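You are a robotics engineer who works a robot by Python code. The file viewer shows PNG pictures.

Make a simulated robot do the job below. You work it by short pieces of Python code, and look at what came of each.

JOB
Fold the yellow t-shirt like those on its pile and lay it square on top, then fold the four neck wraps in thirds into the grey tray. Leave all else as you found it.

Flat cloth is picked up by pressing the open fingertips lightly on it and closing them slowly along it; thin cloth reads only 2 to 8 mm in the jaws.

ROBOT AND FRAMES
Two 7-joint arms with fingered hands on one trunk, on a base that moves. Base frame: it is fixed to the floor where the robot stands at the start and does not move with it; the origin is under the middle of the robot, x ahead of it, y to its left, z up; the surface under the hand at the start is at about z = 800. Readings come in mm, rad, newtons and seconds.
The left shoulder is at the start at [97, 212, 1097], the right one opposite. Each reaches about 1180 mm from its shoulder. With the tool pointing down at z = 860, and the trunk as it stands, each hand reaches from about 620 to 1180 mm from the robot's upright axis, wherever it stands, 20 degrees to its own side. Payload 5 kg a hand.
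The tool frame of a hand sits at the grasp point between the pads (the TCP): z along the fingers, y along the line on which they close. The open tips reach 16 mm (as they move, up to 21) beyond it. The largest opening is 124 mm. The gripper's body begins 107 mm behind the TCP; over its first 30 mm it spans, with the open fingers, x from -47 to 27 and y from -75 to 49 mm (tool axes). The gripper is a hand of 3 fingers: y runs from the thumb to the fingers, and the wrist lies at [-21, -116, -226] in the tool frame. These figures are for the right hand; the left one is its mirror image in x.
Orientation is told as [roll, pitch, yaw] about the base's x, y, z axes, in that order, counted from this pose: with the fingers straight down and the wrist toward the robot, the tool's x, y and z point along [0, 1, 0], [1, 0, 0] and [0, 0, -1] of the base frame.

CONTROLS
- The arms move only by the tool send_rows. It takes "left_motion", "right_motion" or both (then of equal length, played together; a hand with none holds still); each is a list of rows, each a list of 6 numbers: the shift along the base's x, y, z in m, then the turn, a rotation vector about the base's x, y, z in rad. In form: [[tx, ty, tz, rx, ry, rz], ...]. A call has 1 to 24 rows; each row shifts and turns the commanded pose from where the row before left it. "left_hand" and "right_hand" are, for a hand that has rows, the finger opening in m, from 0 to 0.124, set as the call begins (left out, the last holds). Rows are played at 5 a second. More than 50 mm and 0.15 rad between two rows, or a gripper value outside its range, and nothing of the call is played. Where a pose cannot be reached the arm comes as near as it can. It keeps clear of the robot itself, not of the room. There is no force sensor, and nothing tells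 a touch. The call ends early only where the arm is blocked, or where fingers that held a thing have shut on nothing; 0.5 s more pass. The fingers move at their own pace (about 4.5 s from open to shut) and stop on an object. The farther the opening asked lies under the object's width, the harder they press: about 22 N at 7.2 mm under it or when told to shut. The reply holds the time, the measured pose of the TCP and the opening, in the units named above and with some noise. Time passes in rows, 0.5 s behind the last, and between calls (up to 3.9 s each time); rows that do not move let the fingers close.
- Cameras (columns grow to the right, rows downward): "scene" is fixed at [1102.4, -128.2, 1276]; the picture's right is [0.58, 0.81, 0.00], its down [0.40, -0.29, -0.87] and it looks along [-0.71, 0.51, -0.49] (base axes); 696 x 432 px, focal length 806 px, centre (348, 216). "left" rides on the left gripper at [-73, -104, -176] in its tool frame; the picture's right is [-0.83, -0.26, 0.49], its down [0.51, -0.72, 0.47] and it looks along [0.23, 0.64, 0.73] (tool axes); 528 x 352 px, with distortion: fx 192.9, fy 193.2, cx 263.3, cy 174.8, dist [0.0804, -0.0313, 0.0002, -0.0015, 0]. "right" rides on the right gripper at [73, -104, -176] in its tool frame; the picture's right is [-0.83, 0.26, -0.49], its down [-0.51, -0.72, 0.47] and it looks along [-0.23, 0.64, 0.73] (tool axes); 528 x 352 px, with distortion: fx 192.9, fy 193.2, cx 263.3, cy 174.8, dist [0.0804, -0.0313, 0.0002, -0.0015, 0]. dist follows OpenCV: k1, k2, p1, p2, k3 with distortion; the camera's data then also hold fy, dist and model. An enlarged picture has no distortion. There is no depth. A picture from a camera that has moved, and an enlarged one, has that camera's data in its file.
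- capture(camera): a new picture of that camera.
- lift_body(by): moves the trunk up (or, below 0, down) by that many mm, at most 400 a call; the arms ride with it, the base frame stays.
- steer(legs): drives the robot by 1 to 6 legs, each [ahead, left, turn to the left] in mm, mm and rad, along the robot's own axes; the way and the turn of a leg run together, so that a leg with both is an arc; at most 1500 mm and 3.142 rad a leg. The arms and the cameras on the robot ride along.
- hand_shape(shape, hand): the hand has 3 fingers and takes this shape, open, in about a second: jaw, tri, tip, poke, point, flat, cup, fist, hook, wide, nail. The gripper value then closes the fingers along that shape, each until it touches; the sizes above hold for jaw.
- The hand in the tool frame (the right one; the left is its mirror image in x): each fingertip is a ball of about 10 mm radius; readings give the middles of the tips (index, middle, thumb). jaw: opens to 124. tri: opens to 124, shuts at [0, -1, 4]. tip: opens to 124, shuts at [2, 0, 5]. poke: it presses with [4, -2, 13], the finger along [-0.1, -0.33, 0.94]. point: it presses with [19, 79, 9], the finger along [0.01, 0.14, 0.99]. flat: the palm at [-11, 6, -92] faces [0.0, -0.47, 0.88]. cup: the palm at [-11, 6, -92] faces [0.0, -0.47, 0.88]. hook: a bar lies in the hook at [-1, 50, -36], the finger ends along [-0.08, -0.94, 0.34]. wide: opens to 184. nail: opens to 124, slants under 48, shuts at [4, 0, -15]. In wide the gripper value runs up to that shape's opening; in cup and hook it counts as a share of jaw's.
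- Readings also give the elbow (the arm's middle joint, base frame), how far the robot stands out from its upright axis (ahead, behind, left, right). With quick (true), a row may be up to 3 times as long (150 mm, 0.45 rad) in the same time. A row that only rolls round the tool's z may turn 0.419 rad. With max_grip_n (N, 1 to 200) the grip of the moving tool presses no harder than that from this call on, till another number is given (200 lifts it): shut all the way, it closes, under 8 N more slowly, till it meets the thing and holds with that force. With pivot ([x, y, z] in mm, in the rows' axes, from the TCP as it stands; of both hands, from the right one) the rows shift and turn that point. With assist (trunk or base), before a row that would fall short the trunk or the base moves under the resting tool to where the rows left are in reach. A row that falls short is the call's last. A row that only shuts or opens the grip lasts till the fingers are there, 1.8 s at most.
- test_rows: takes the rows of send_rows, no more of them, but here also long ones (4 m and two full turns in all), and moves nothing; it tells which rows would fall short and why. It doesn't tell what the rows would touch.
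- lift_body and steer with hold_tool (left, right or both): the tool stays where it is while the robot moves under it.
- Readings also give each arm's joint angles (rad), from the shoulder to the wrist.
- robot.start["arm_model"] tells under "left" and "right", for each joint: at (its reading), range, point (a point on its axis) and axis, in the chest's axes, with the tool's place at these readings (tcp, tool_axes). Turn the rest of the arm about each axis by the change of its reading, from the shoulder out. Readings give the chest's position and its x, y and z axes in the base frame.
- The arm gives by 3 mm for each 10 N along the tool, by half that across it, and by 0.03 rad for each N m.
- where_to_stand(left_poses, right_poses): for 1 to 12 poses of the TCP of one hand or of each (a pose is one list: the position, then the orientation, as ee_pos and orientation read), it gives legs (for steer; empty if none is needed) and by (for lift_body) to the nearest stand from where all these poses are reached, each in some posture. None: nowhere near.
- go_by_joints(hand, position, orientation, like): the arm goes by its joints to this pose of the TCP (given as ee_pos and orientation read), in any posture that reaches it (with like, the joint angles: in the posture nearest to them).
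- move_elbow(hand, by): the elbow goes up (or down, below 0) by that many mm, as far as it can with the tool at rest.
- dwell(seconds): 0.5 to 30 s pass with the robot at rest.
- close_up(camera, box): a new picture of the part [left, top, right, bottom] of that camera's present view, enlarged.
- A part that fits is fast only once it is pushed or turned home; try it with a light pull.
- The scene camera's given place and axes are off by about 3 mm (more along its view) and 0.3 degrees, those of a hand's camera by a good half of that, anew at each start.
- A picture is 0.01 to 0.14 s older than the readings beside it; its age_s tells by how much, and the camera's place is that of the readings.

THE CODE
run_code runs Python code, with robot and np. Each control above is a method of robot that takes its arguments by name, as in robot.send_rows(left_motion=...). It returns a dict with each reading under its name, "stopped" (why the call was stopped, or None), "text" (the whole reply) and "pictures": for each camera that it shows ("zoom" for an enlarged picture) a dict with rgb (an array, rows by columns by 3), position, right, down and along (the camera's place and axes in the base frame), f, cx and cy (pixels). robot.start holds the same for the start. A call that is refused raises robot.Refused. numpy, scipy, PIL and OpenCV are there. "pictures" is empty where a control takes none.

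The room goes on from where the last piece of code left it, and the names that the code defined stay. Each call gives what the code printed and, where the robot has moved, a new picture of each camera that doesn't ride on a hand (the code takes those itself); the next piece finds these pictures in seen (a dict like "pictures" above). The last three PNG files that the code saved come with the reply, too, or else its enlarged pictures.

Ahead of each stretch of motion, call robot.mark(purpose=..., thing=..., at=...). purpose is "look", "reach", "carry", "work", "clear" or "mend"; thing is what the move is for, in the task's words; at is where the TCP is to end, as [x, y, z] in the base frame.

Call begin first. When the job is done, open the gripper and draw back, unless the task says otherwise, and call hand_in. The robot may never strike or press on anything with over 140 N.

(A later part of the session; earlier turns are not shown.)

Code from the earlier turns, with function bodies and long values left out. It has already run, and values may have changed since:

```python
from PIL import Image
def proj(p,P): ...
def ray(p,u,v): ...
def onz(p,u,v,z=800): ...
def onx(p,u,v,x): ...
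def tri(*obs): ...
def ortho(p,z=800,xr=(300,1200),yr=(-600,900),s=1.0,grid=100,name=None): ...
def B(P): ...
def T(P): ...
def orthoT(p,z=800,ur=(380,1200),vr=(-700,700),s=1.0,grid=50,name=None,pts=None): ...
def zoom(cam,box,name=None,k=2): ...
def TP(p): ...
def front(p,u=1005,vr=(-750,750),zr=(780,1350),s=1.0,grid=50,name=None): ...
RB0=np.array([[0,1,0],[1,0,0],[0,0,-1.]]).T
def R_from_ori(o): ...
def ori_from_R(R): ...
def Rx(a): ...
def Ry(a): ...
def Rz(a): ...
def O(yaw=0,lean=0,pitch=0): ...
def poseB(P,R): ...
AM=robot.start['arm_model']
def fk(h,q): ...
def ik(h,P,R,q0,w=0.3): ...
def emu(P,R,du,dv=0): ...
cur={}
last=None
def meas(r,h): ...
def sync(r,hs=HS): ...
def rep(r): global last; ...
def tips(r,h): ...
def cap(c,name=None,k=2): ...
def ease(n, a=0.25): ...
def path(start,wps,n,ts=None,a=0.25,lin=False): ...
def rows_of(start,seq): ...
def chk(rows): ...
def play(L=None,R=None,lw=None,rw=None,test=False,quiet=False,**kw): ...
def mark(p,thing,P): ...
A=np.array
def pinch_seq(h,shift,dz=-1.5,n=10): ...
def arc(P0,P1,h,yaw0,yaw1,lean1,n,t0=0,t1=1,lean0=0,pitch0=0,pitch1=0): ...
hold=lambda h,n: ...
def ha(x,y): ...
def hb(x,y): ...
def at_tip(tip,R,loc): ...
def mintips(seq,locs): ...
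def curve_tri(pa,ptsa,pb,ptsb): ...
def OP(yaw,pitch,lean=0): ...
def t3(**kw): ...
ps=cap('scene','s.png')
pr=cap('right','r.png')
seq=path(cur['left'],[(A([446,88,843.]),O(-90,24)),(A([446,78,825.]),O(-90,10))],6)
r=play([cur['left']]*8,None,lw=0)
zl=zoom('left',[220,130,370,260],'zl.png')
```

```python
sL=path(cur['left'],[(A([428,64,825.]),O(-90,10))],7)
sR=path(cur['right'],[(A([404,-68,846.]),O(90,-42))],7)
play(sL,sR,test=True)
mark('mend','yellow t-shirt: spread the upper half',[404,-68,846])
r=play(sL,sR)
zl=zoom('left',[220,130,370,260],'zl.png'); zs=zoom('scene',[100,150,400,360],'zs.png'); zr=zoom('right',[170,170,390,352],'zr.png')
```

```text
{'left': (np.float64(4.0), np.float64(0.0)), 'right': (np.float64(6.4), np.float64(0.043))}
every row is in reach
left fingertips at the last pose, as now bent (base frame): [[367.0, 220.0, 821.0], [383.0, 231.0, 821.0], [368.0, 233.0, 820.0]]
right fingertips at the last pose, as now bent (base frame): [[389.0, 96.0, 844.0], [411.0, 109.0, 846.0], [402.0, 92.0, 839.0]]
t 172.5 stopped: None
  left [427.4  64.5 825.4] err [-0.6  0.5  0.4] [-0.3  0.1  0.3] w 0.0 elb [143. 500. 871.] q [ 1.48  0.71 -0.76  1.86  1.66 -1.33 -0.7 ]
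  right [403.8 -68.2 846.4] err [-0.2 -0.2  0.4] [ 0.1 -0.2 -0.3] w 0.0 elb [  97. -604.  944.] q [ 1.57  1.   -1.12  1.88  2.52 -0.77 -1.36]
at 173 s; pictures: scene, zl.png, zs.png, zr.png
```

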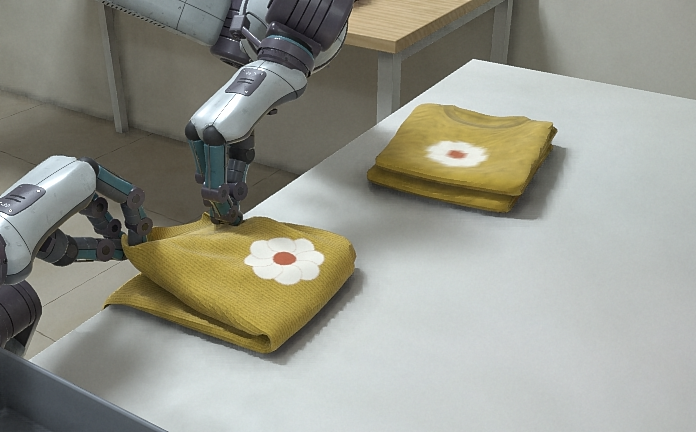

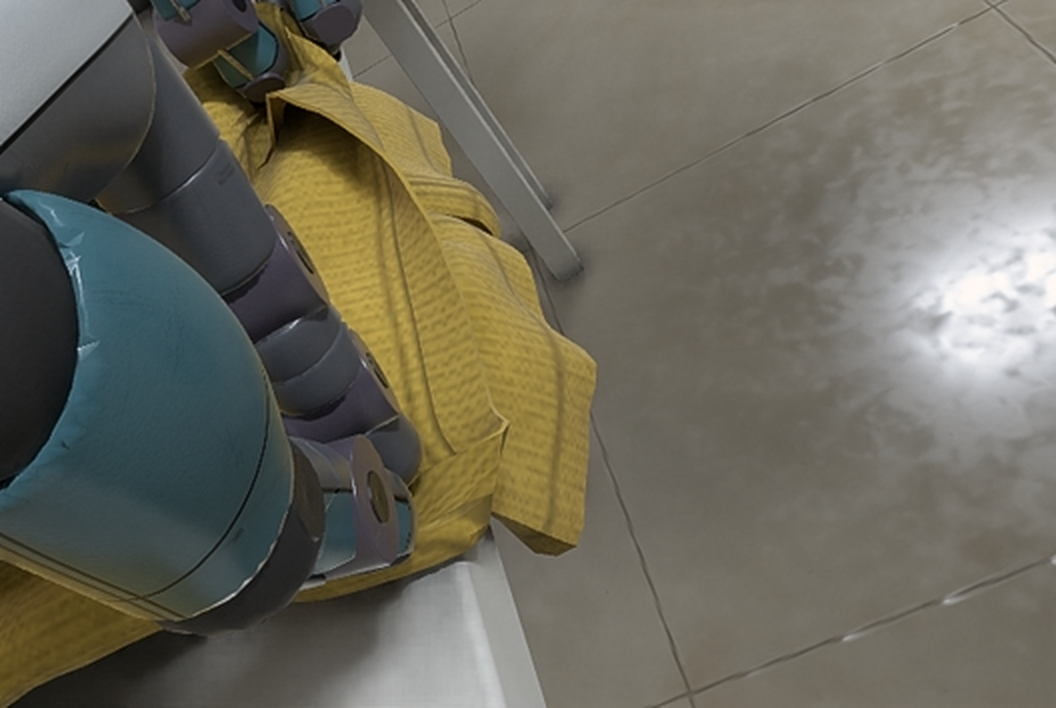

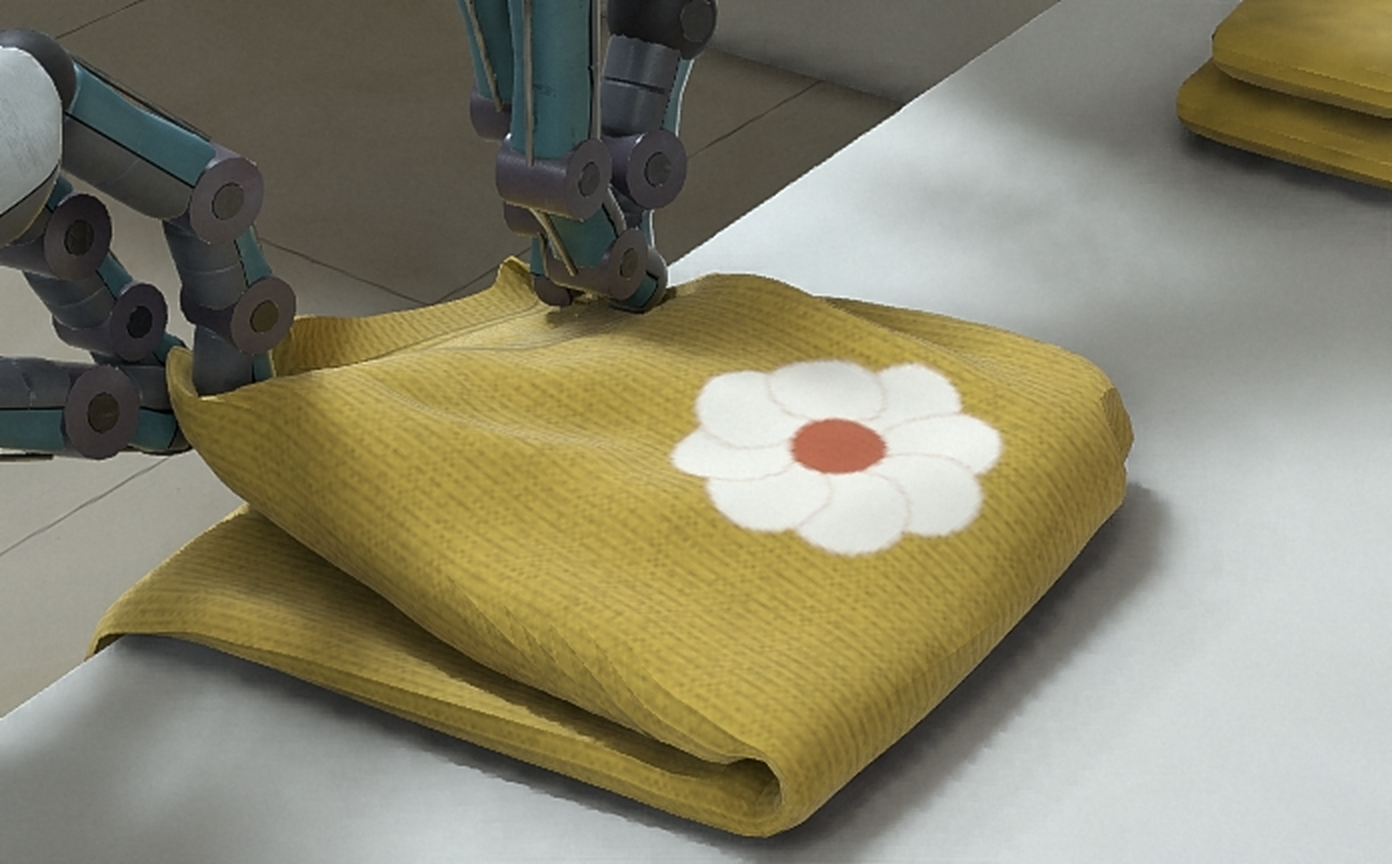

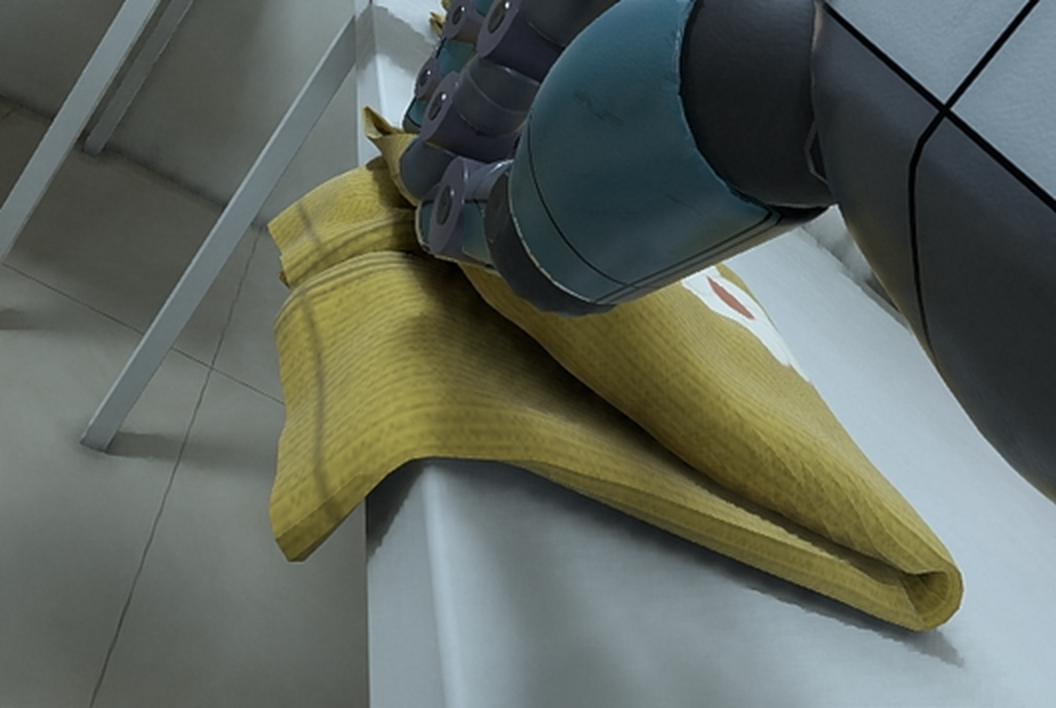

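```python
print('wood corner',t3(ps=(790,83),pr=(457,210)),t3(ps=(790,83),pr=(490,200)))
X,_=t3(ps=(790,83),pr=(457,210))
for pt in [(340,20),(620,62),(1000,2)]: print(pt,np.round(T(onz(ps,pt[0]/2,pt[1]/2,X[2]))))
for pt in [(160,0),(490,200)]: print('r',pt,np.round(T(onz(pr,pt[0]/2,pt[1]/2,X[2]))))
print('print centre', t3(zs=(838,445),zr=(730,297)))
print('fold right', t3(zs=(790,825),zr=(945,622)), t3(zs=(760,760),zr=(935,570)))
print('collar tip L', t3(zl=(507,424),zr=(366,108)), t3(zl=(507,424),zs=(514,258)))
print('hem L', t3(zl=(578,545),zr=(283,280)),t3(zl=(597,365),zr=(268,222)))
print('hem mid', t3(zl=(497,232),zr=(276,325)))
print('hem R', t3(zl=(440,125),zr=(272,520)))
for pt in [(295,560),(272,530),(410,460),(520,465)]:
    o,d=ray(zr,pt[0]/2,pt[1]/2);o=T(o);d=T(d);print(pt,np.round(o+d*(-97-o[1])/d[1]))
```

```text
wood corner (array([233., 829., 791.]), [2.9, 2.9]) (array([307., 675., 861.]), [19.9, 19.9])
(340, 20) [-295.  762.  791.]
(620, 62) [ 57. 792. 791.]
(1000, 2) [ 300. 1213.  791.]
r (160, 0) [-464.  812.  791.]
r (490, 200) [ 246. 1507.  791.]
print centre (array([553.,   4., 836.]), [0.4, 0.4])
fold right (array([606., -91., 806.]), [0.6, 0.6]) (array([595., -87., 817.]), [0.4, 0.4])
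collar tip L (array([396.,  64., 813.]), [0.3, 0.3]) (array([396.,  65., 815.]), [0.2, 0.2])
hem L (array([406.,  47., 735.]), [3.6, 3.6]) (array([380.,  23., 767.]), [1.0, 1.0])
hem mid (array([390., -38., 768.]), [1.3, 1.3])
hem R (array([ 396., -106.,  764.]), [0.3, 0.3])
(295, 560) [411. -97. 749.]
(272, 530) [401. -97. 754.]
(410, 460) [421. -97. 786.]
(520, 465) [448. -97. 798.]
at 173 s; pictures: none, as the robot has not moved
```

```python
def OY(yaw,pitch): return Rz(yaw)@Ry(-pitch)@RB0
RLp=OY(0,72)
n=20
sL=path(cur['left'],[(A([422,70,852.]),O(-84,12)),(A([380,66,868.]),OY(-45,38)),(A([352,50,830.]),OY(-12,62)),(A([352,42,795.]),RLp)],n,ts=[0.12,0.48,0.82,1.0])
hold=[cur['right']]*5
sR=hold+path(cur['right'],[(A([404,-88,838.]),OY(82,46))],n-8)
sR+= [sR[-1]]*3
print(np.round(OY(90,42)-O(90,-42),3).max())
play(sL,sR,test=True)
```

```text
0.0
{'left': (np.float64(10.7), np.float64(0.139)), 'right': (np.float64(2.2), np.float64(0.016))}
every row is in reach
left fingertips at the last pose, as now bent (base frame): [[314.0, 175.0, 797.0], [305.0, 192.0, 794.0], [308.0, 179.0, 787.0]]
right fingertips at the last pose, as now bent (base frame): [[397.0, 79.0, 836.0], [421.0, 89.0, 838.0], [409.0, 74.0, 831.0]]
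at 173 s; pictures: scene
```

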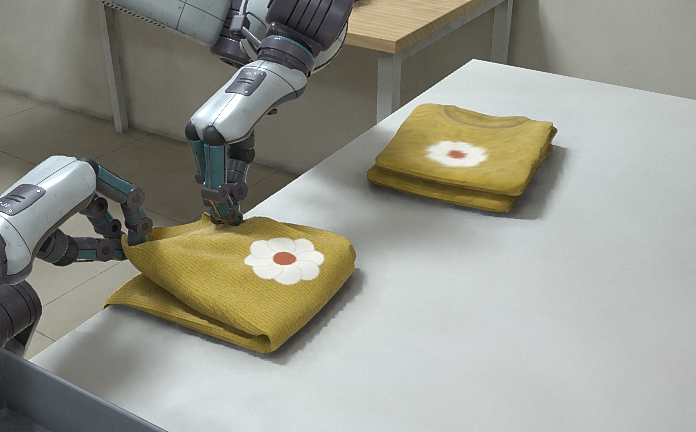

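```python
mark('reach','yellow t-shirt: collar-end left corner',[352,42,795])
r=play(sL,sR,lw=100)
print(np.round(tips(r,'left')))
pl=cap('left','l.png'); zs=zoom('scene',[60,150,400,361],'zs.png'); zr=zoom('right',[130,150,400,352],'zr.png')
```

```text
t 178.4 stopped: None
  left [351.4  42.6 794.7] err [-0.6  0.6 -0.3] [-0.1 -0.2  0. ] w 100.6 elb [-231.  335.  643.] q [ 0.4   0.33 -0.6   2.28 -1.55 -0.66  1.46]
  right [403.6 -88.4 838.3] err [-0.4 -0.4  0.3] [-0.1  0.2  0.2] w 0.0 elb [  53. -618.  917.] q [ 1.38  1.04 -0.96  1.93  2.52 -0.67 -1.38]
[[374.  34. 850.]
 [374.  59. 850.]
 [335.  42. 736.]]
at 178 s; pictures: scene, l.png, zs.png, zr.png
```

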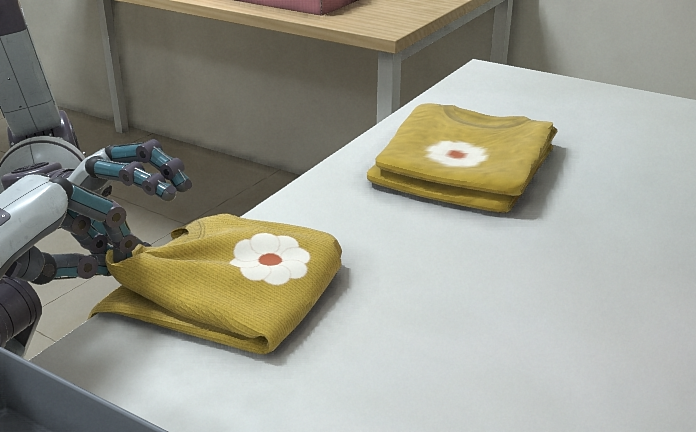

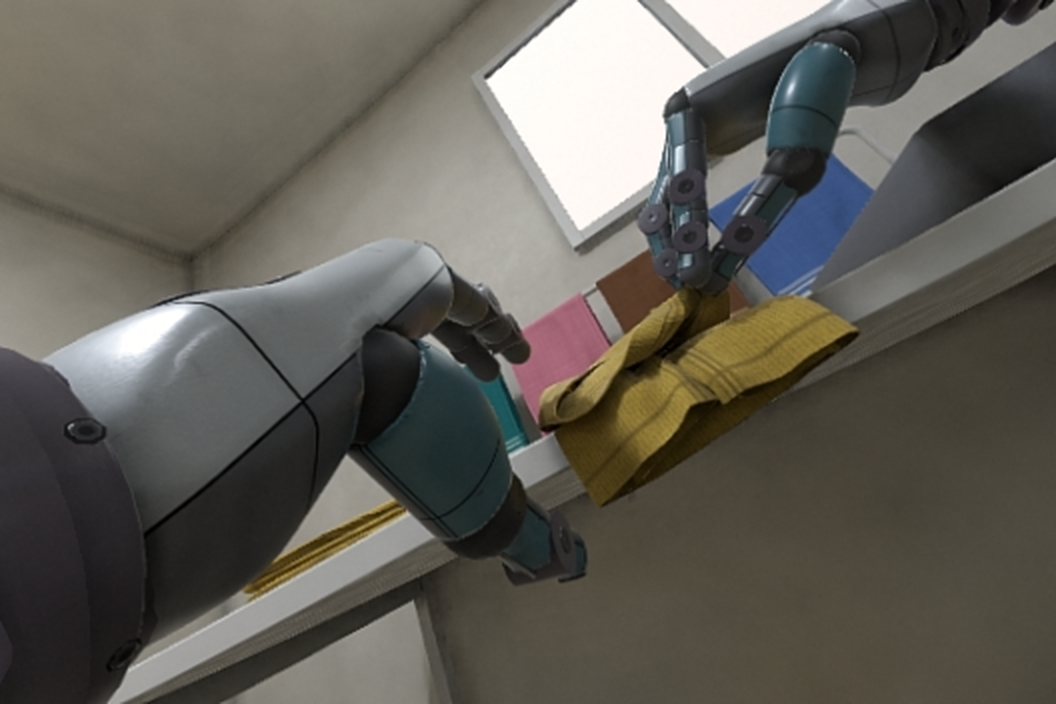

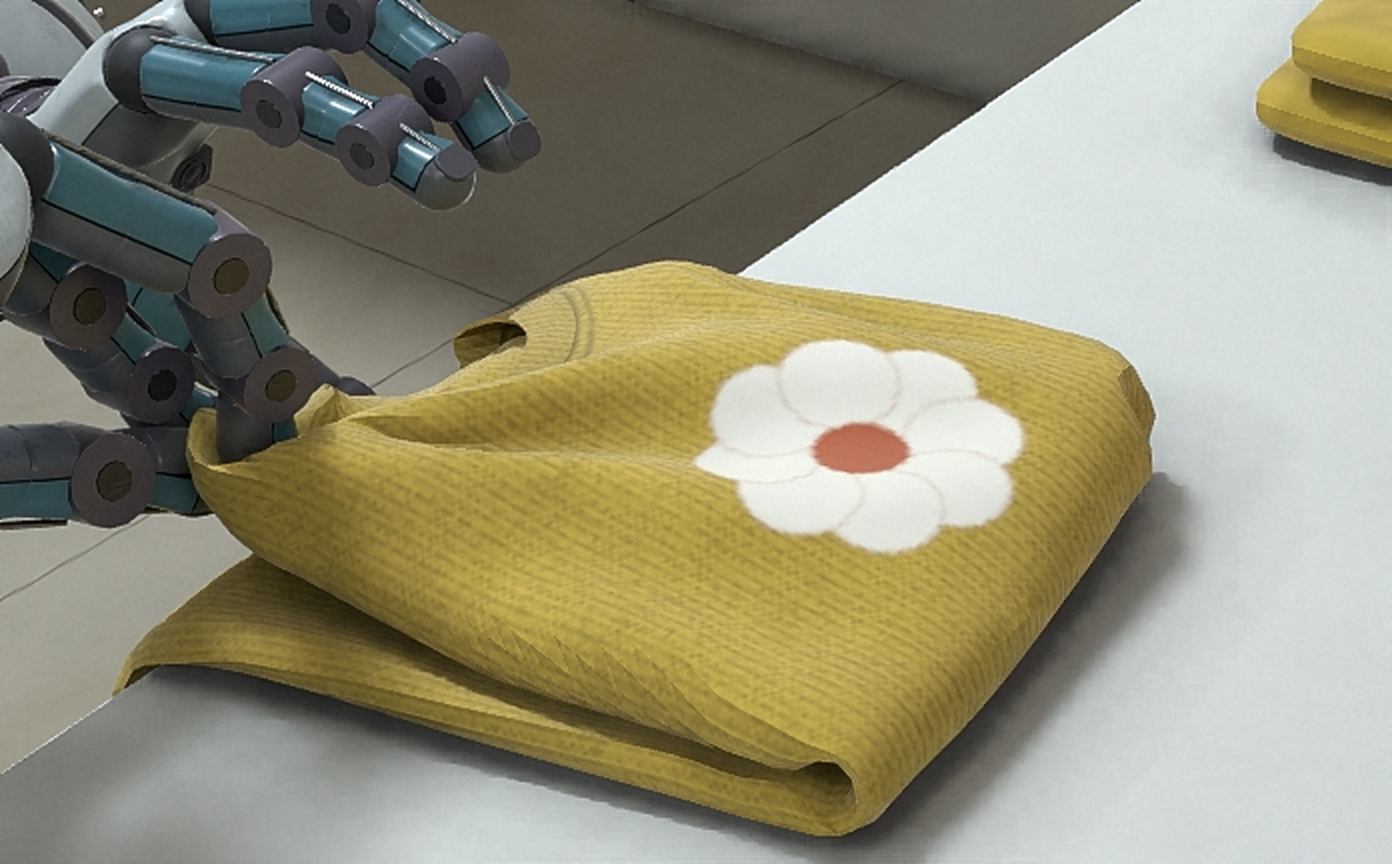

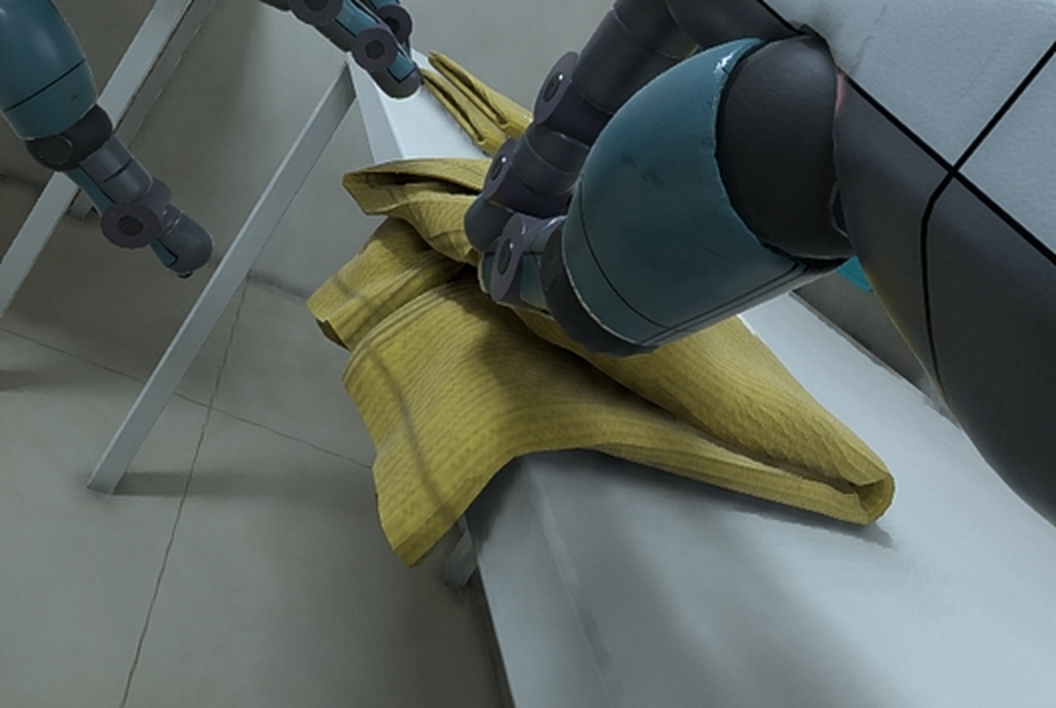

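```python
zl=zoom('left',[255,120,440,270],'zl.png')
Image.fromarray(front(pl,410,(-180,140),(700,900),4)).save('f.png') if False else None
```

```text
at 178 s; pictures: zl.png
```

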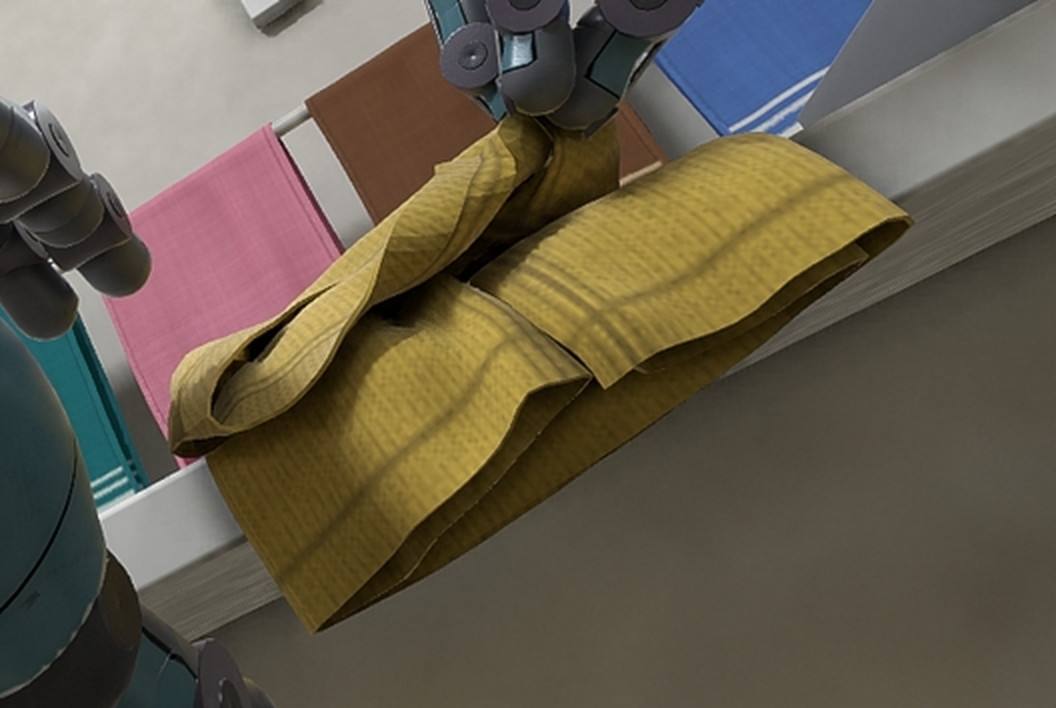

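```python
front(zl,400,(-170,110),(720,880),4.5,grid=20,name='f.png')
print('hemL corner',t3(zl=(316,631),zr=(335,340)))
print('hem flapL top',t3(zl=(527,395),zr=(308,303)))
print('hem flapR tip',t3(zl=(605,388),zr=(343,380)))
print('hemR corner',t3(zl=(913,220),zr=(410,567)))
print('collar tip',t3(zl=(215,420),zr=(343,178)),t3(zl=(215,420),zs=(457,335)),t3(zs=(457,335),zr=(343,178)))
print('print',t3(zs=(861,447),zr=(735,330)) )
print('fold right',t3(zs=(850,830),zr=(880,518)))
for pt in [(172,452),(175,380),(205,460),(800,135),(620,185)]:
    o,d=ray(zl,pt[0]/2,pt[1]/2);o=T(o);d=T(d);print(pt,[np.round(o+d*(uu-o[0])/d[0]) for uu in (395,405,419)])
for name,pt in dict(a=(670,262),c=(900,305),d=(1060,330),e=(1125,365),f=(1153,460)).items():
    print(name,[np.round(T(onz(zs,pt[0]/2,pt[1]/2,z))) for z in (805,815,825,835)])
```

```text
hemL corner (array([408.,  33., 734.]), [10.0, 10.0])
hem flapL top (array([371., -38., 769.]), [0.6, 0.6])
hem flapR tip (array([390., -56., 761.]), [2.9, 2.9])
hemR corner (array([ 402., -132.,  766.]), [2.2, 2.2])
collar tip (array([373.,  29., 797.]), [0.3, 0.3]) (array([374.,  29., 798.]), [1.0, 1.0]) (array([373.,  30., 797.]), [1.3, 1.3])
print (array([553., -20., 837.]), [10.0, 10.0])
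fold right (array([602., -94., 804.]), [0.3, 0.3])
(172, 452) [array([395.,  50., 800.]), array([405.,  53., 802.]), array([419.,  57., 805.])]
(175, 380) [array([395.,  40., 817.]), array([405.,  43., 820.]), array([419.,  47., 824.])]
(205, 460) [array([395.,  42., 794.]), array([405.,  45., 795.]), array([419.,  49., 798.])]
(800, 135) [array([ 395., -121.,  795.]), array([ 405., -125.,  797.]), array([ 419., -130.,  799.])]
(620, 185) [array([395., -84., 805.]), array([405., -86., 807.]), array([419., -89., 810.])]
a [array([405.,  86., 805.]), array([417.,  73., 815.]), array([429.,  59., 825.]), array([441.,  46., 835.])]
c [array([476., 101., 805.]), array([487.,  87., 815.]), array([497.,  73., 825.]), array([508.,  59., 835.])]
d [array([523., 113., 805.]), array([532.,  99., 815.]), array([542.,  84., 825.]), array([551.,  70., 835.])]
e [array([548., 106., 805.]), array([557.,  92., 815.]), array([566.,  78., 825.]), array([575.,  64., 835.])]
f [array([580.,  69., 805.]), array([588.,  56., 815.]), array([596.,  43., 825.]), array([605.,  30., 835.])]
at 178 s; pictures: f.png
```

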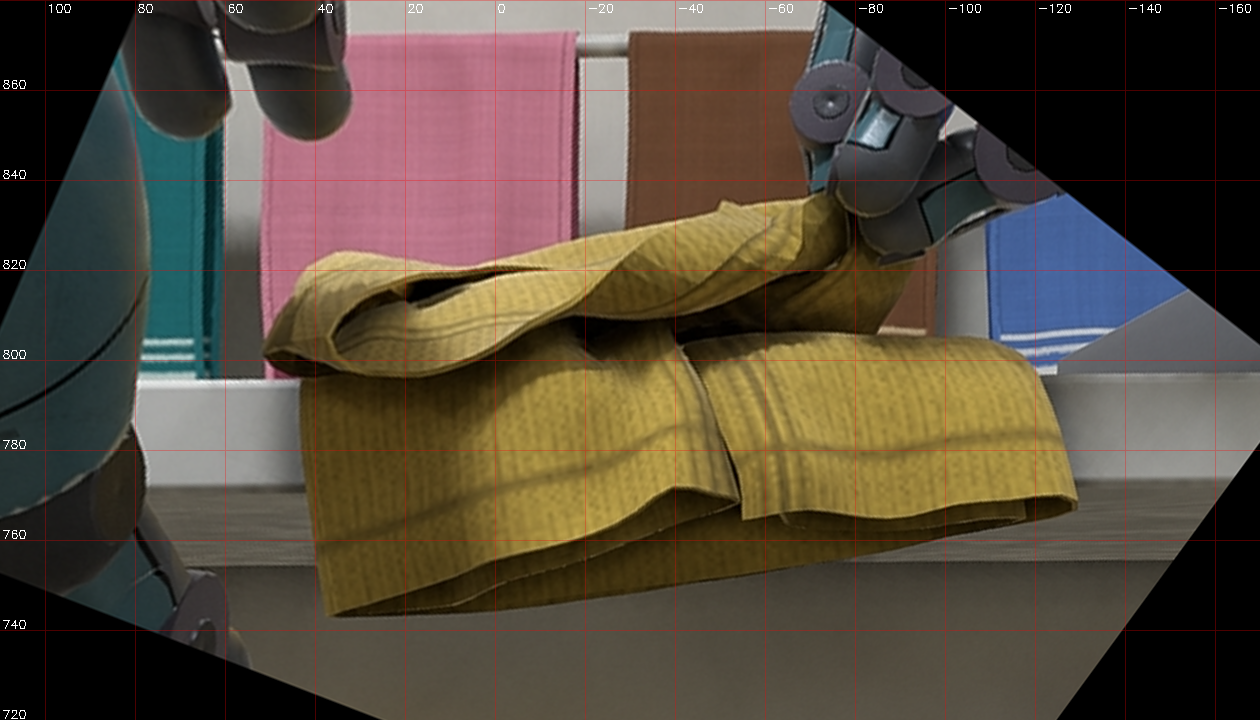

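```python
R85=OY(6,85)
s1=path(cur['left'],[(A([385,30,785.]),OY(3,80)),(A([423,26,784.]),R85)],7)
s2=path(s1[-1],[(A([419,26,793.]),R85),(A([402,25,803.]),R85),(A([393,24,818.]),OY(6,82)),(A([407,27,820.]),OY(6,78))],14,ts=[1,2,3,4],a=0.12)
play(s1+s2,None,test=True)
mark('reach','yellow t-shirt: collar-end left corner',[407,27,820])
r=play(s1,None,quiet=True); print(np.round(tips(r,'left')),r['stopped'])
zr0=zoom('right',[130,150,400,352],'zr0.png')
```

```text
{'left': (np.float64(13.0), np.float64(0.053))}
every row is in reach
left fingertips at the last pose, as now bent (base frame): [[383.0, 185.0, 877.0], [371.0, 207.0, 878.0], [356.0, 179.0, 760.0]]
[[434.  18. 843.]
 [431.  43. 843.]
 [420.  25. 723.]] None
at 180 s; pictures: scene, zr0.png
```

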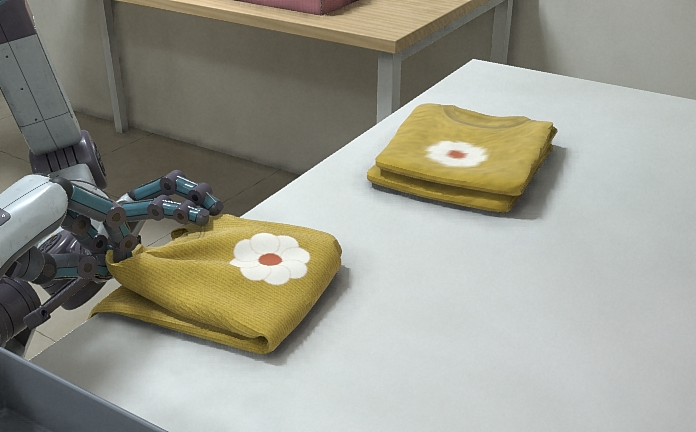

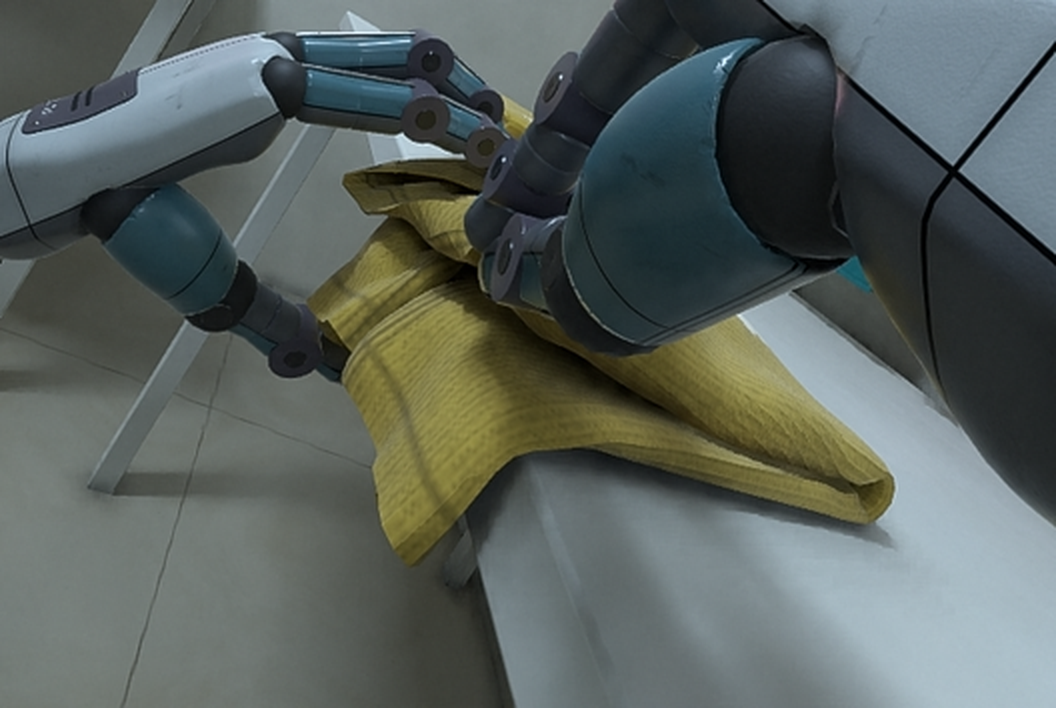

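```python
r=play(s2,None,lw=24); print(np.round(tips(r,'left')))
zr=zoom('right',[130,150,400,352],'zr.png'); zl=zoom('left',[215,120,440,290],'zl.png')
```

```text
t 183.5 stopped: None
  left [406.6  27.4 820.2] err [-0.4  0.4  0.2] [-0.1  0.  -0.2] w 13.9 elb [-174.  284.  626.] q [ 0.52  0.22 -0.62  2.15 -1.68 -0.71  1.5 ]
  right [403.7 -88.5 838.1] err [-0.3 -0.5  0.1] [-0.1  0.2  0.2] w 0.0 elb [  53. -617.  918.] q [ 1.37  1.04 -0.96  1.93  2.52 -0.67 -1.38]
[[415.  20. 832.]
 [412.  44. 832.]
 [405.  27. 800.]]
at 184 s; pictures: scene, zr.png, zl.png
```

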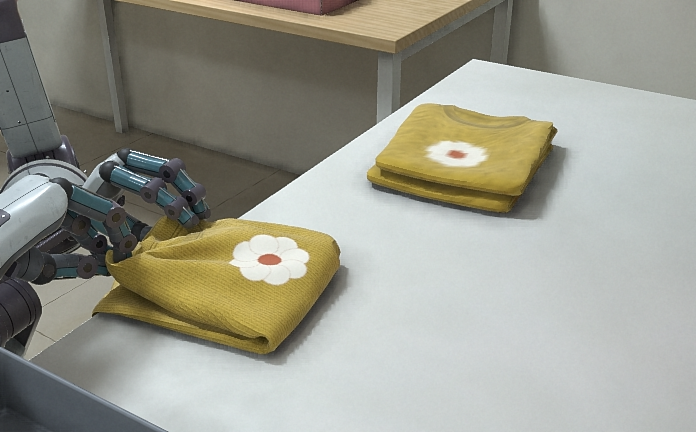

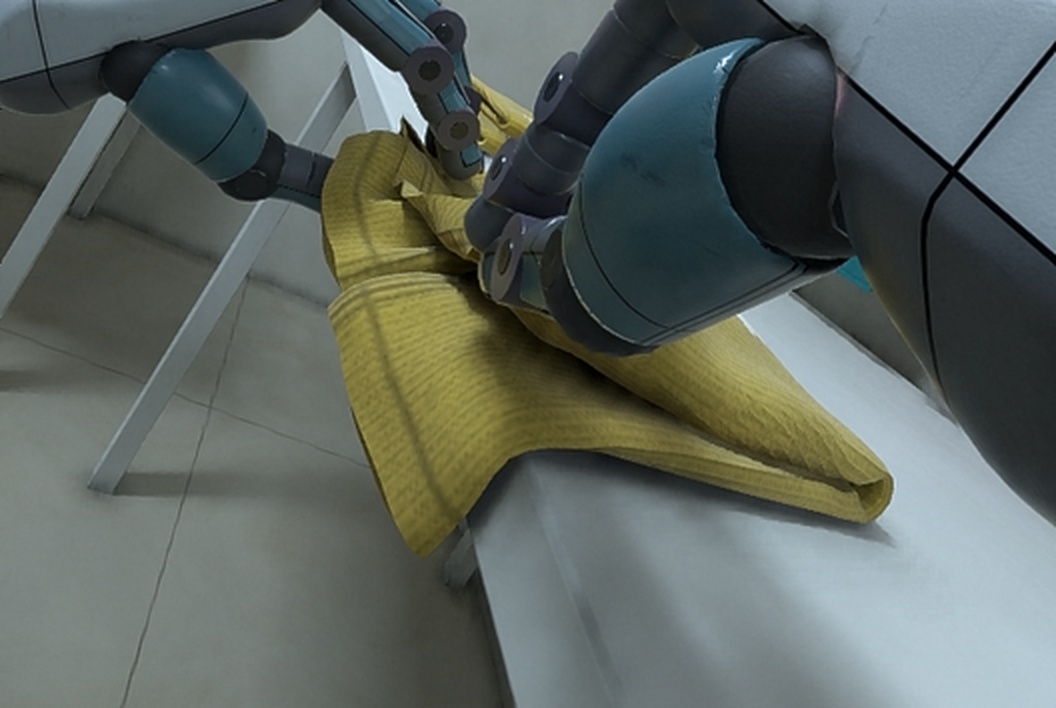

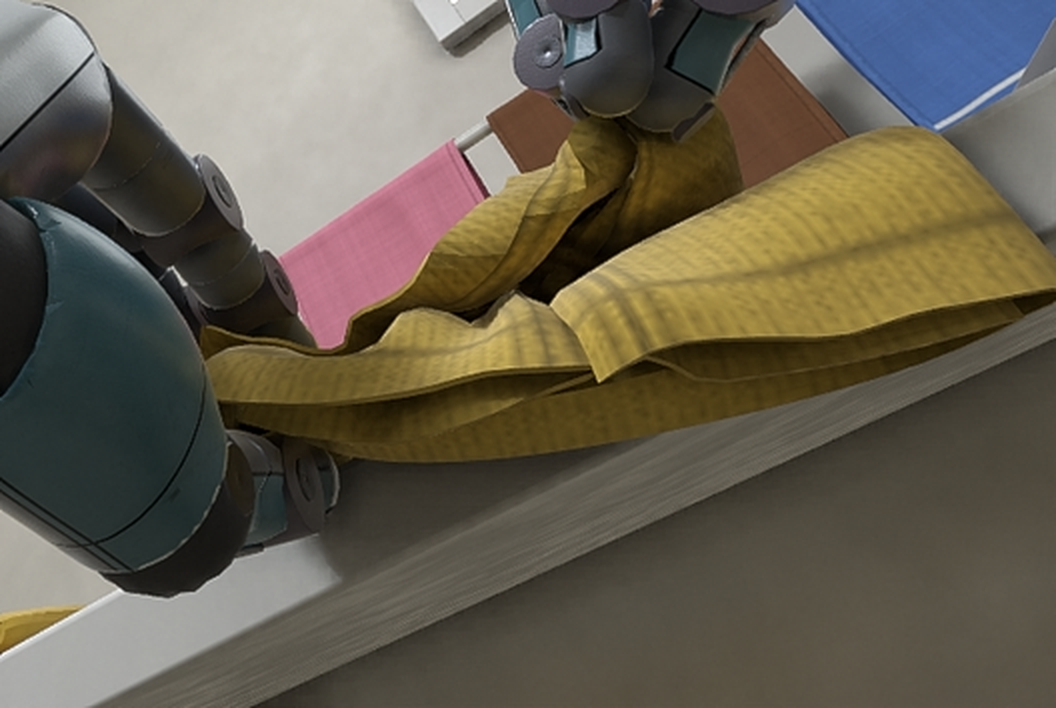

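```python
zl2=zoom('left',[250,185,330,245],'zl2.png'); zr2=zoom('right',[195,170,265,240],'zr2.png'); zs=zoom('scene',[120,180,260,270],'zs.png')
print(r['left_fingertips'])
```

```text
[[-8.4, 13.3, 5.1], [15.7, 12.9, 3.9], [0.1, -19.6, 3.0]]
at 184 s; pictures: zl2.png, zr2.png, zs.png
```

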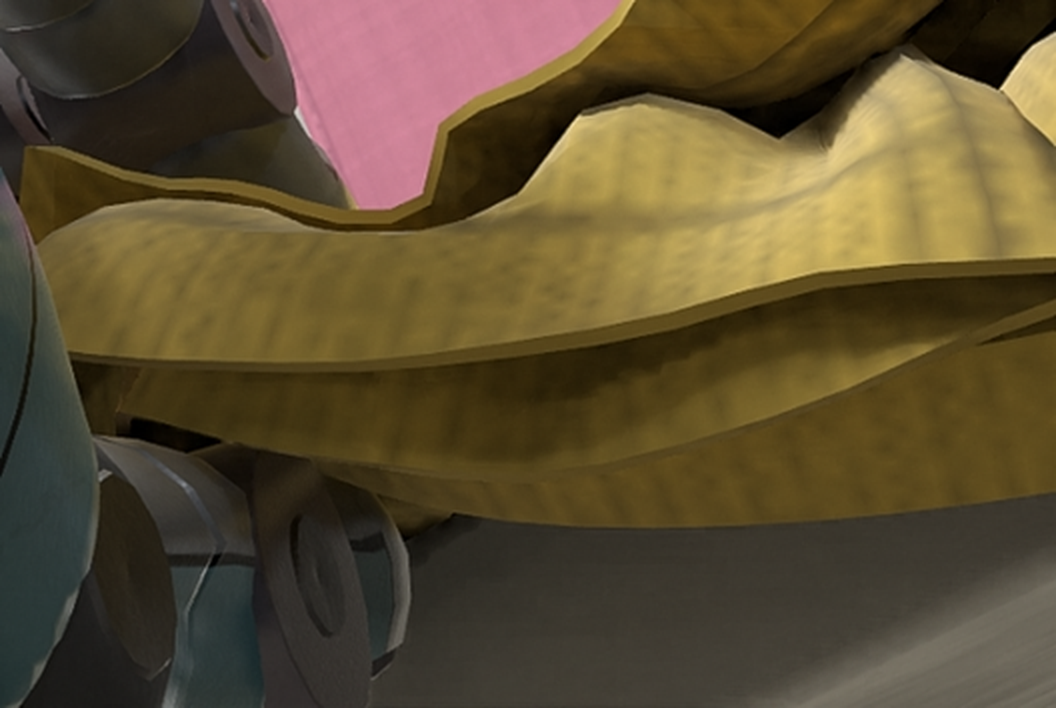

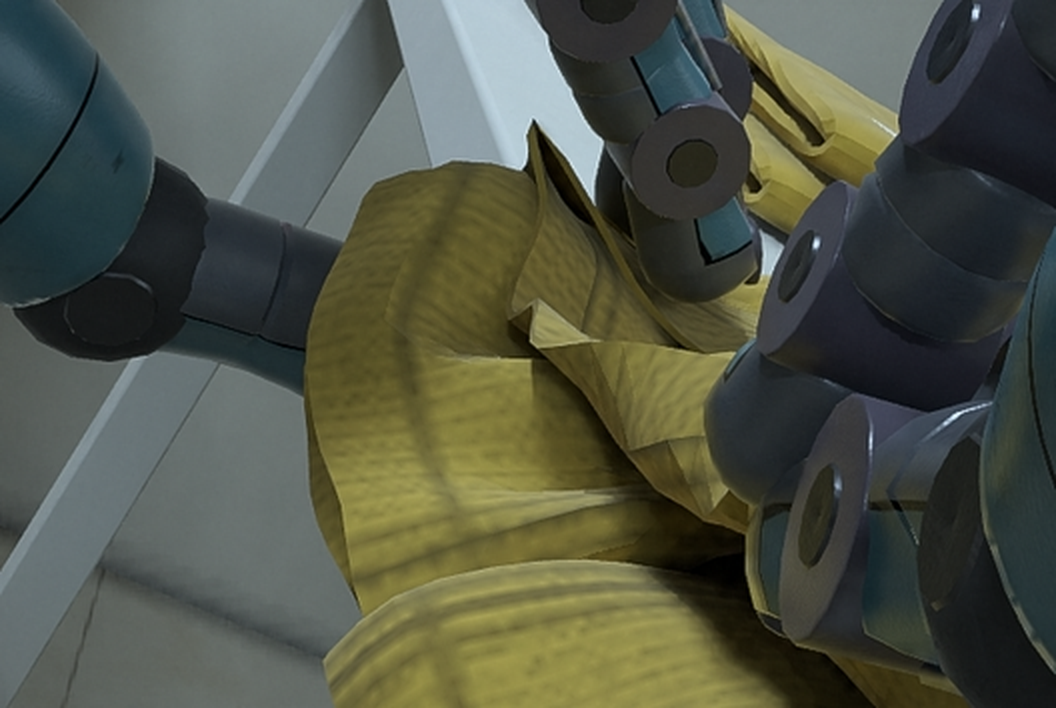

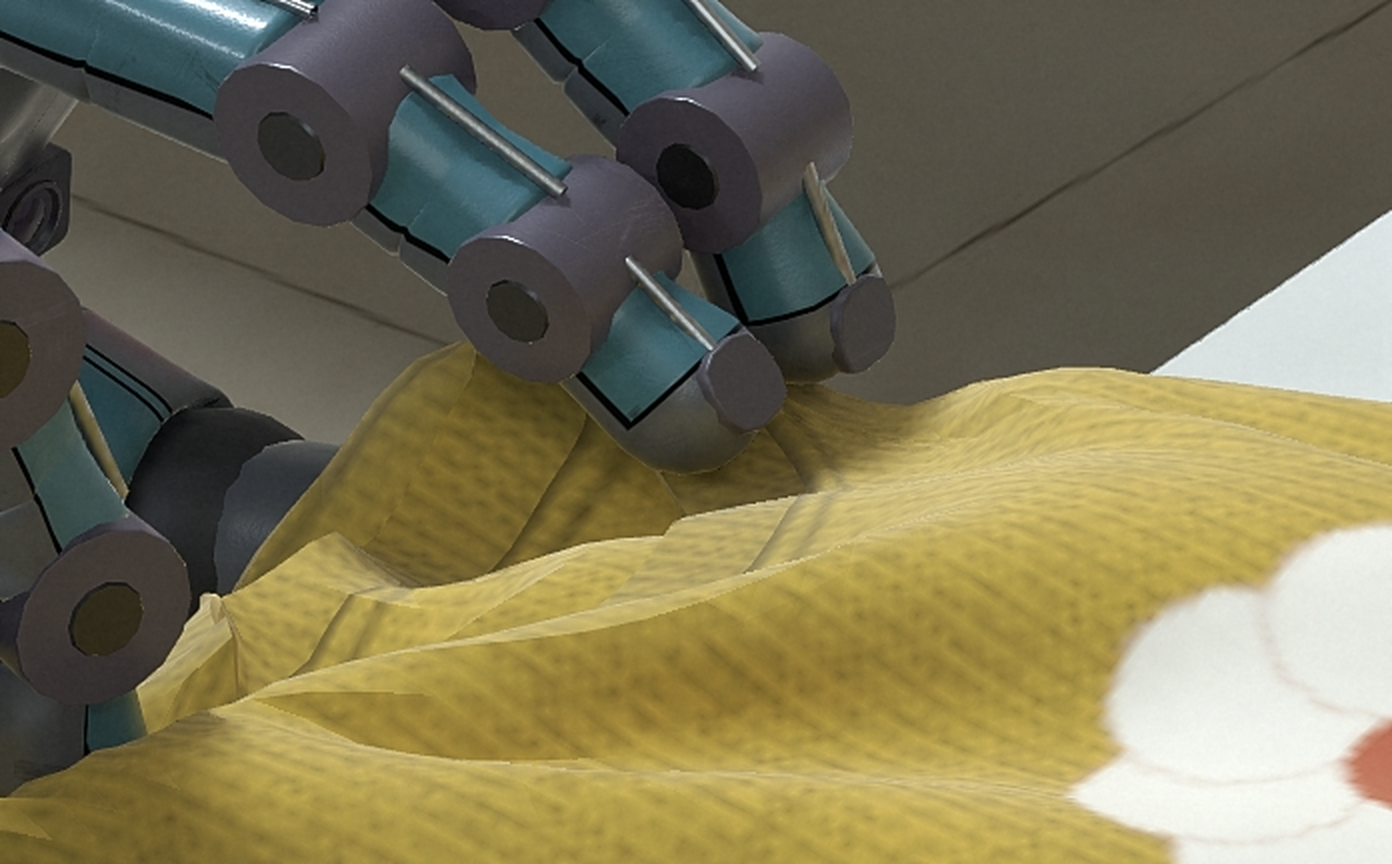

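```python
print(AM['left']['range']);print(AM['right']['range'])
rb=last['robot x, y, heading']; CH0=A(last['chest position']); CA0=A(last['chest axes']).T
Rr=Rz(np.degrees(rb[2])); CHrel=Rr.T@(CH0-A([rb[0],rb[1],0])); CArel=Rr.T@CA0
print(np.round(CHrel,1),np.round(CArel,3))
def ikT(h,P,R,stand,q0=None,dz=0):
    Rr=Rz(stand[2]);C=Rr@CHrel+A([stand[0],stand[1],dz]);Ca=Rr@CArel
    if q0 is None: q0=A([1.3,0.9,-0.8,1.8,2.0,-0.9,-1.0])
    q,e,m=ik(h,Ca.T@(A(P,float)-C),Ca.T@R,A(q0,float))
    pts=fk(h,q)[2]
    return q,e,m,Ca@pts[3]+C
st0=(T([rb[0],rb[1],0])[0],T([rb[0],rb[1],0])[1],np.degrees(rb[2])-23);print(st0)
q,e,m,el=ikT('right',*cur['right'],st0,last['right_joint angles']);print(np.round(q,2),e,np.round(el))
for st in [(-100,250,0),(-150,300,0),(-200,300,0),(-150,350,-10),(-200,350,0)]:
    print('stand',st)
    for q0 in ([1.3,0.9,-0.8,1.8,2.0,-0.9,-1.0],):
        q,e,m,el=ikT('left',(648,435,850),OY(-86.5,55),st,q0);print('  L',np.round(q,2),round(e,1),round(m.min(),2),np.round(el))
    for y in (-10,-30,-45):
        for q0 in ([1.3,0.9,-0.8,1.8,2.0,-0.9,-1.0],[0.5,0.3,-0.6,2.1,-1.6,-0.7,1.4]):
            q,e,m,el=ikT('right',(532,441,850),OY(y,55),st,q0);print('  R',y,np.round(q,2),round(e,1),round(m.min(),2),np.round(el))
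```

```text
[[-1.15192, 2.96706], [-0.40143, 2.56563], [-2.56563, 2.56563], [0.03491, 2.51327], [-2.86234, 2.86234], [-2.00713, 2.00713], [-3.00197, 3.00197]]
[[-1.15192, 2.96706], [-0.40143, 2.56563], [-2.56563, 2.56563], [0.03491, 2.51327], [-2.86234, 2.86234], [-2.00713, 2.00713], [-3.00197, 3.00197]]
[8.10e+01 8.00e-01 1.11e+03] [[ 0.813 -0.004  0.582]
 [ 0.003  1.     0.002]
 [-0.582 -0.     0.813]]
(np.float64(-250.55690825343868), np.float64(-12.384091669473708), np.float64(0.6058611593899172))
[ 0.94  0.58 -0.2   1.93  1.87 -1.15 -0.95] 0.001198782909162883 [  16. -475.  726.]
stand (-100, 250, 0)
  L [ 1.13  0.52 -0.13  1.48  2.11 -1.44 -1.2 ] 0.0 0.57 [231. 697. 752.]
  R -10 [ 0.91 -0.08 -1.08  2.01  1.91  1.43 -2.21] 0.0 0.32 [151. 111. 649.]
  R -10 [ 0.92 -0.08 -1.09  2.01 -1.23 -1.43  0.93] 0.0 0.32 [152. 111. 650.]
  R -30 [ 0.91 -0.27 -1.05  1.79  1.63  1.64 -2.16] 0.0 0.13 [142. 197. 669.]
  R -30 [ 0.92 -0.26 -1.06  1.79 -1.5  -1.66  0.98] 0.0 0.14 [149. 193. 670.]
  R -45 [ 0.96 -0.38 -1.02  1.6  -1.65 -1.84  1.02] 0.0 0.02 [160. 245. 696.]
  R -45 [ 0.96 -0.38 -1.02  1.6  -1.65 -1.84  1.02] 0.0 0.02 [160. 245. 696.]
stand (-150, 300, 0)
  L [ 1.24  0.44 -0.21  1.37  2.06 -1.41 -1.23] 0.0 0.6 [228. 711. 764.]
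  R -10 [ 0.97  0.01 -1.    2.04  2.02  1.38 -2.2 ] 0.0 0.41 [128. 117. 655.]
  R -10 [ 0.96  0.   -0.99  2.04 -1.12 -1.38  0.94] 0.0 0.41 [126. 118. 654.]
  R -30 [ 0.97 -0.18 -0.98  1.83 -1.41 -1.61  0.98] 0.0 0.22 [125. 205. 668.]
  R -30 [ 0.97 -0.18 -0.98  1.83 -1.41 -1.61  0.98] 0.0 0.22 [125. 205. 668.]
  R -45 [ 1.01 -0.3  -0.94  1.64 -1.57 -1.78  1.02] 0.0 0.1 [137. 260. 692.]
  R -45 [ 1.01 -0.3  -0.94  1.64 -1.57 -1.78  1.02] 0.0 0.1 [137. 260. 692.]
stand (-200, 300, 0)
  L [ 1.36  0.4  -0.24  1.17  2.05 -1.45 -1.29] 0.0 0.55 [220. 693. 794.]
  R -10 [ 1.06  0.02 -0.98  1.95 -1.04 -1.37  0.99] 0.0 0.42 [119. 109. 673.]
  R -10 [ 1.06  0.02 -0.98  1.95 -1.04 -1.37  0.99] 0.0 0.42 [119. 109. 673.]
  R -30 [ 1.06 -0.17 -0.95  1.74 -1.32 -1.6   1.03] 0.0 0.23 [117. 199. 686.]
  R -30 [ 1.06 -0.17 -0.95  1.74 -1.32 -1.6   1.03] 0.0 0.23 [117. 199. 686.]
  R -45 [ 1.11 -0.29 -0.91  1.54 -1.48 -1.78  1.07] 0.0 0.11 [127. 256. 711.]
  R -45 [ 1.11 -0.29 -0.91  1.54 -1.48 -1.78  1.07] 0.0 0.11 [127. 256. 711.]
stand (-150, 350, -10)
  L [ 1.09  0.51 -0.02  1.51  2.02 -1.36 -1.17] 0.0 0.65 [238. 735. 741.]
  R -10 [ 1.01  0.   -1.1   2.03  2.11  1.34 -2.18] 0.0 0.41 [109. 121. 662.]
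  R -10 [ 1.    0.   -1.09  2.03 -1.03 -1.34  0.96] 0.0 0.4 [107. 123. 661.]
  R -30 [ 0.96 -0.2  -1.07  1.84  1.8   1.55 -2.16] 0.0 0.2 [100. 219. 668.]
  R -30 [ 0.98 -0.19 -1.08  1.84 -1.33 -1.56  0.99] 0.0 0.21 [106. 215. 670.]
  R -45 [ 1.   -0.32 -1.05  1.65 -1.51 -1.74  1.02] 0.0 0.08 [118. 271. 692.]
  R -45 [ 1.   -0.32 -1.05  1.65 -1.51 -1.74  1.02] 0.0 0.08 [118. 271. 692.]
stand (-200, 350, 0)
  L [ 1.35  0.35 -0.27  1.21  2.02 -1.39 -1.27] 0.0 0.62 [224. 721. 785.]
  R -10 [ 1.    0.09 -0.9   2.04 -1.01 -1.32  0.96] 0.0 0.48 [ 98. 126. 662.]
  R -10 [ 1.    0.09 -0.9   2.04 -1.01 -1.32  0.96] 0.0 0.48 [ 98. 126. 662.]
  R -30 [ 1.01 -0.11 -0.9   1.84 -1.31 -1.55  0.99] 0.0 0.3 [100. 218. 670.]
  R -30 [ 1.01 -0.11 -0.9   1.84 -1.31 -1.55  0.99] 0.0 0.3 [100. 218. 670.]
  R -45 [ 1.05 -0.23 -0.86  1.66 -1.49 -1.72  1.03] 0.0 0.17 [112. 276. 691.]
  R -45 [ 1.05 -0.23 -0.86  1.66 -1.49 -1.72  1.03] 0.0 0.17 [112. 276. 691.]
at 184 s; pictures: none, as the robot has not moved
```

```python
n=15
sR=path(cur['right'],[(A([402,-97,828.]),OY(82,46)),(A([392,-135,820.]),OY(78,52)),(A([378,-168,812.]),OY(68,66)),(A([380,-158,800.]),OY(60,80))],n,ts=[0.33,0.58,0.8,1.0],a=0.15)
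sL=[cur['left']]*n
play(sL,sR,test=True)
mark('reach','yellow t-shirt: collar-end right corner',[380,-158,800])
r=play(sL,sR,lw=0,rw=95)
print(np.round(tips(r,'right')),r['left_fingertips'])
pr=cap('right','r.png'); zl=zoom('left',[215,110,460,290],'zl.png'); zs=zoom('scene',[40,170,380,380],'zs.png')
```

```text
{'left': (np.float64(0.0), np.float64(0.0)), 'right': (np.float64(16.1), np.float64(0.105))}
every row is in reach
left fingertips at the last pose, as now bent (base frame): [[375.0, 181.0, 833.0], [362.0, 201.0, 832.0], [363.0, 184.0, 800.0]]
right fingertips at the last pose, as now bent (base frame): [[405.0, 9.0, 801.0], [430.0, 7.0, 805.0], [414.0, 4.0, 793.0]]
t 187.7 stopped: None
  left [406.7  27.1 820.4] err [-0.3  0.1  0.4] [-0.1  0.  -0.1] w 0.0 elb [-174.  284.  626.] q [ 0.52  0.22 -0.62  2.15 -1.68 -0.71  1.5 ]
  right [ 379.8 -159.1  799.9] err [-0.2 -1.1 -0.1] [-0.1 -0.1 -0.1] w 94.4 elb [-159. -439.  670.] q [ 0.51  0.47 -0.    1.92  2.5  -0.86 -1.72]
[[ 379. -142.  855.]
 [ 401. -154.  855.]
 [ 376. -166.  741.]] [[-6.6, 8.3, 4.4], [15.8, 4.2, 3.6], [-1.2, -14.3, 3.9]]
at 188 s; pictures: scene, r.png, zl.png, zs.png
```

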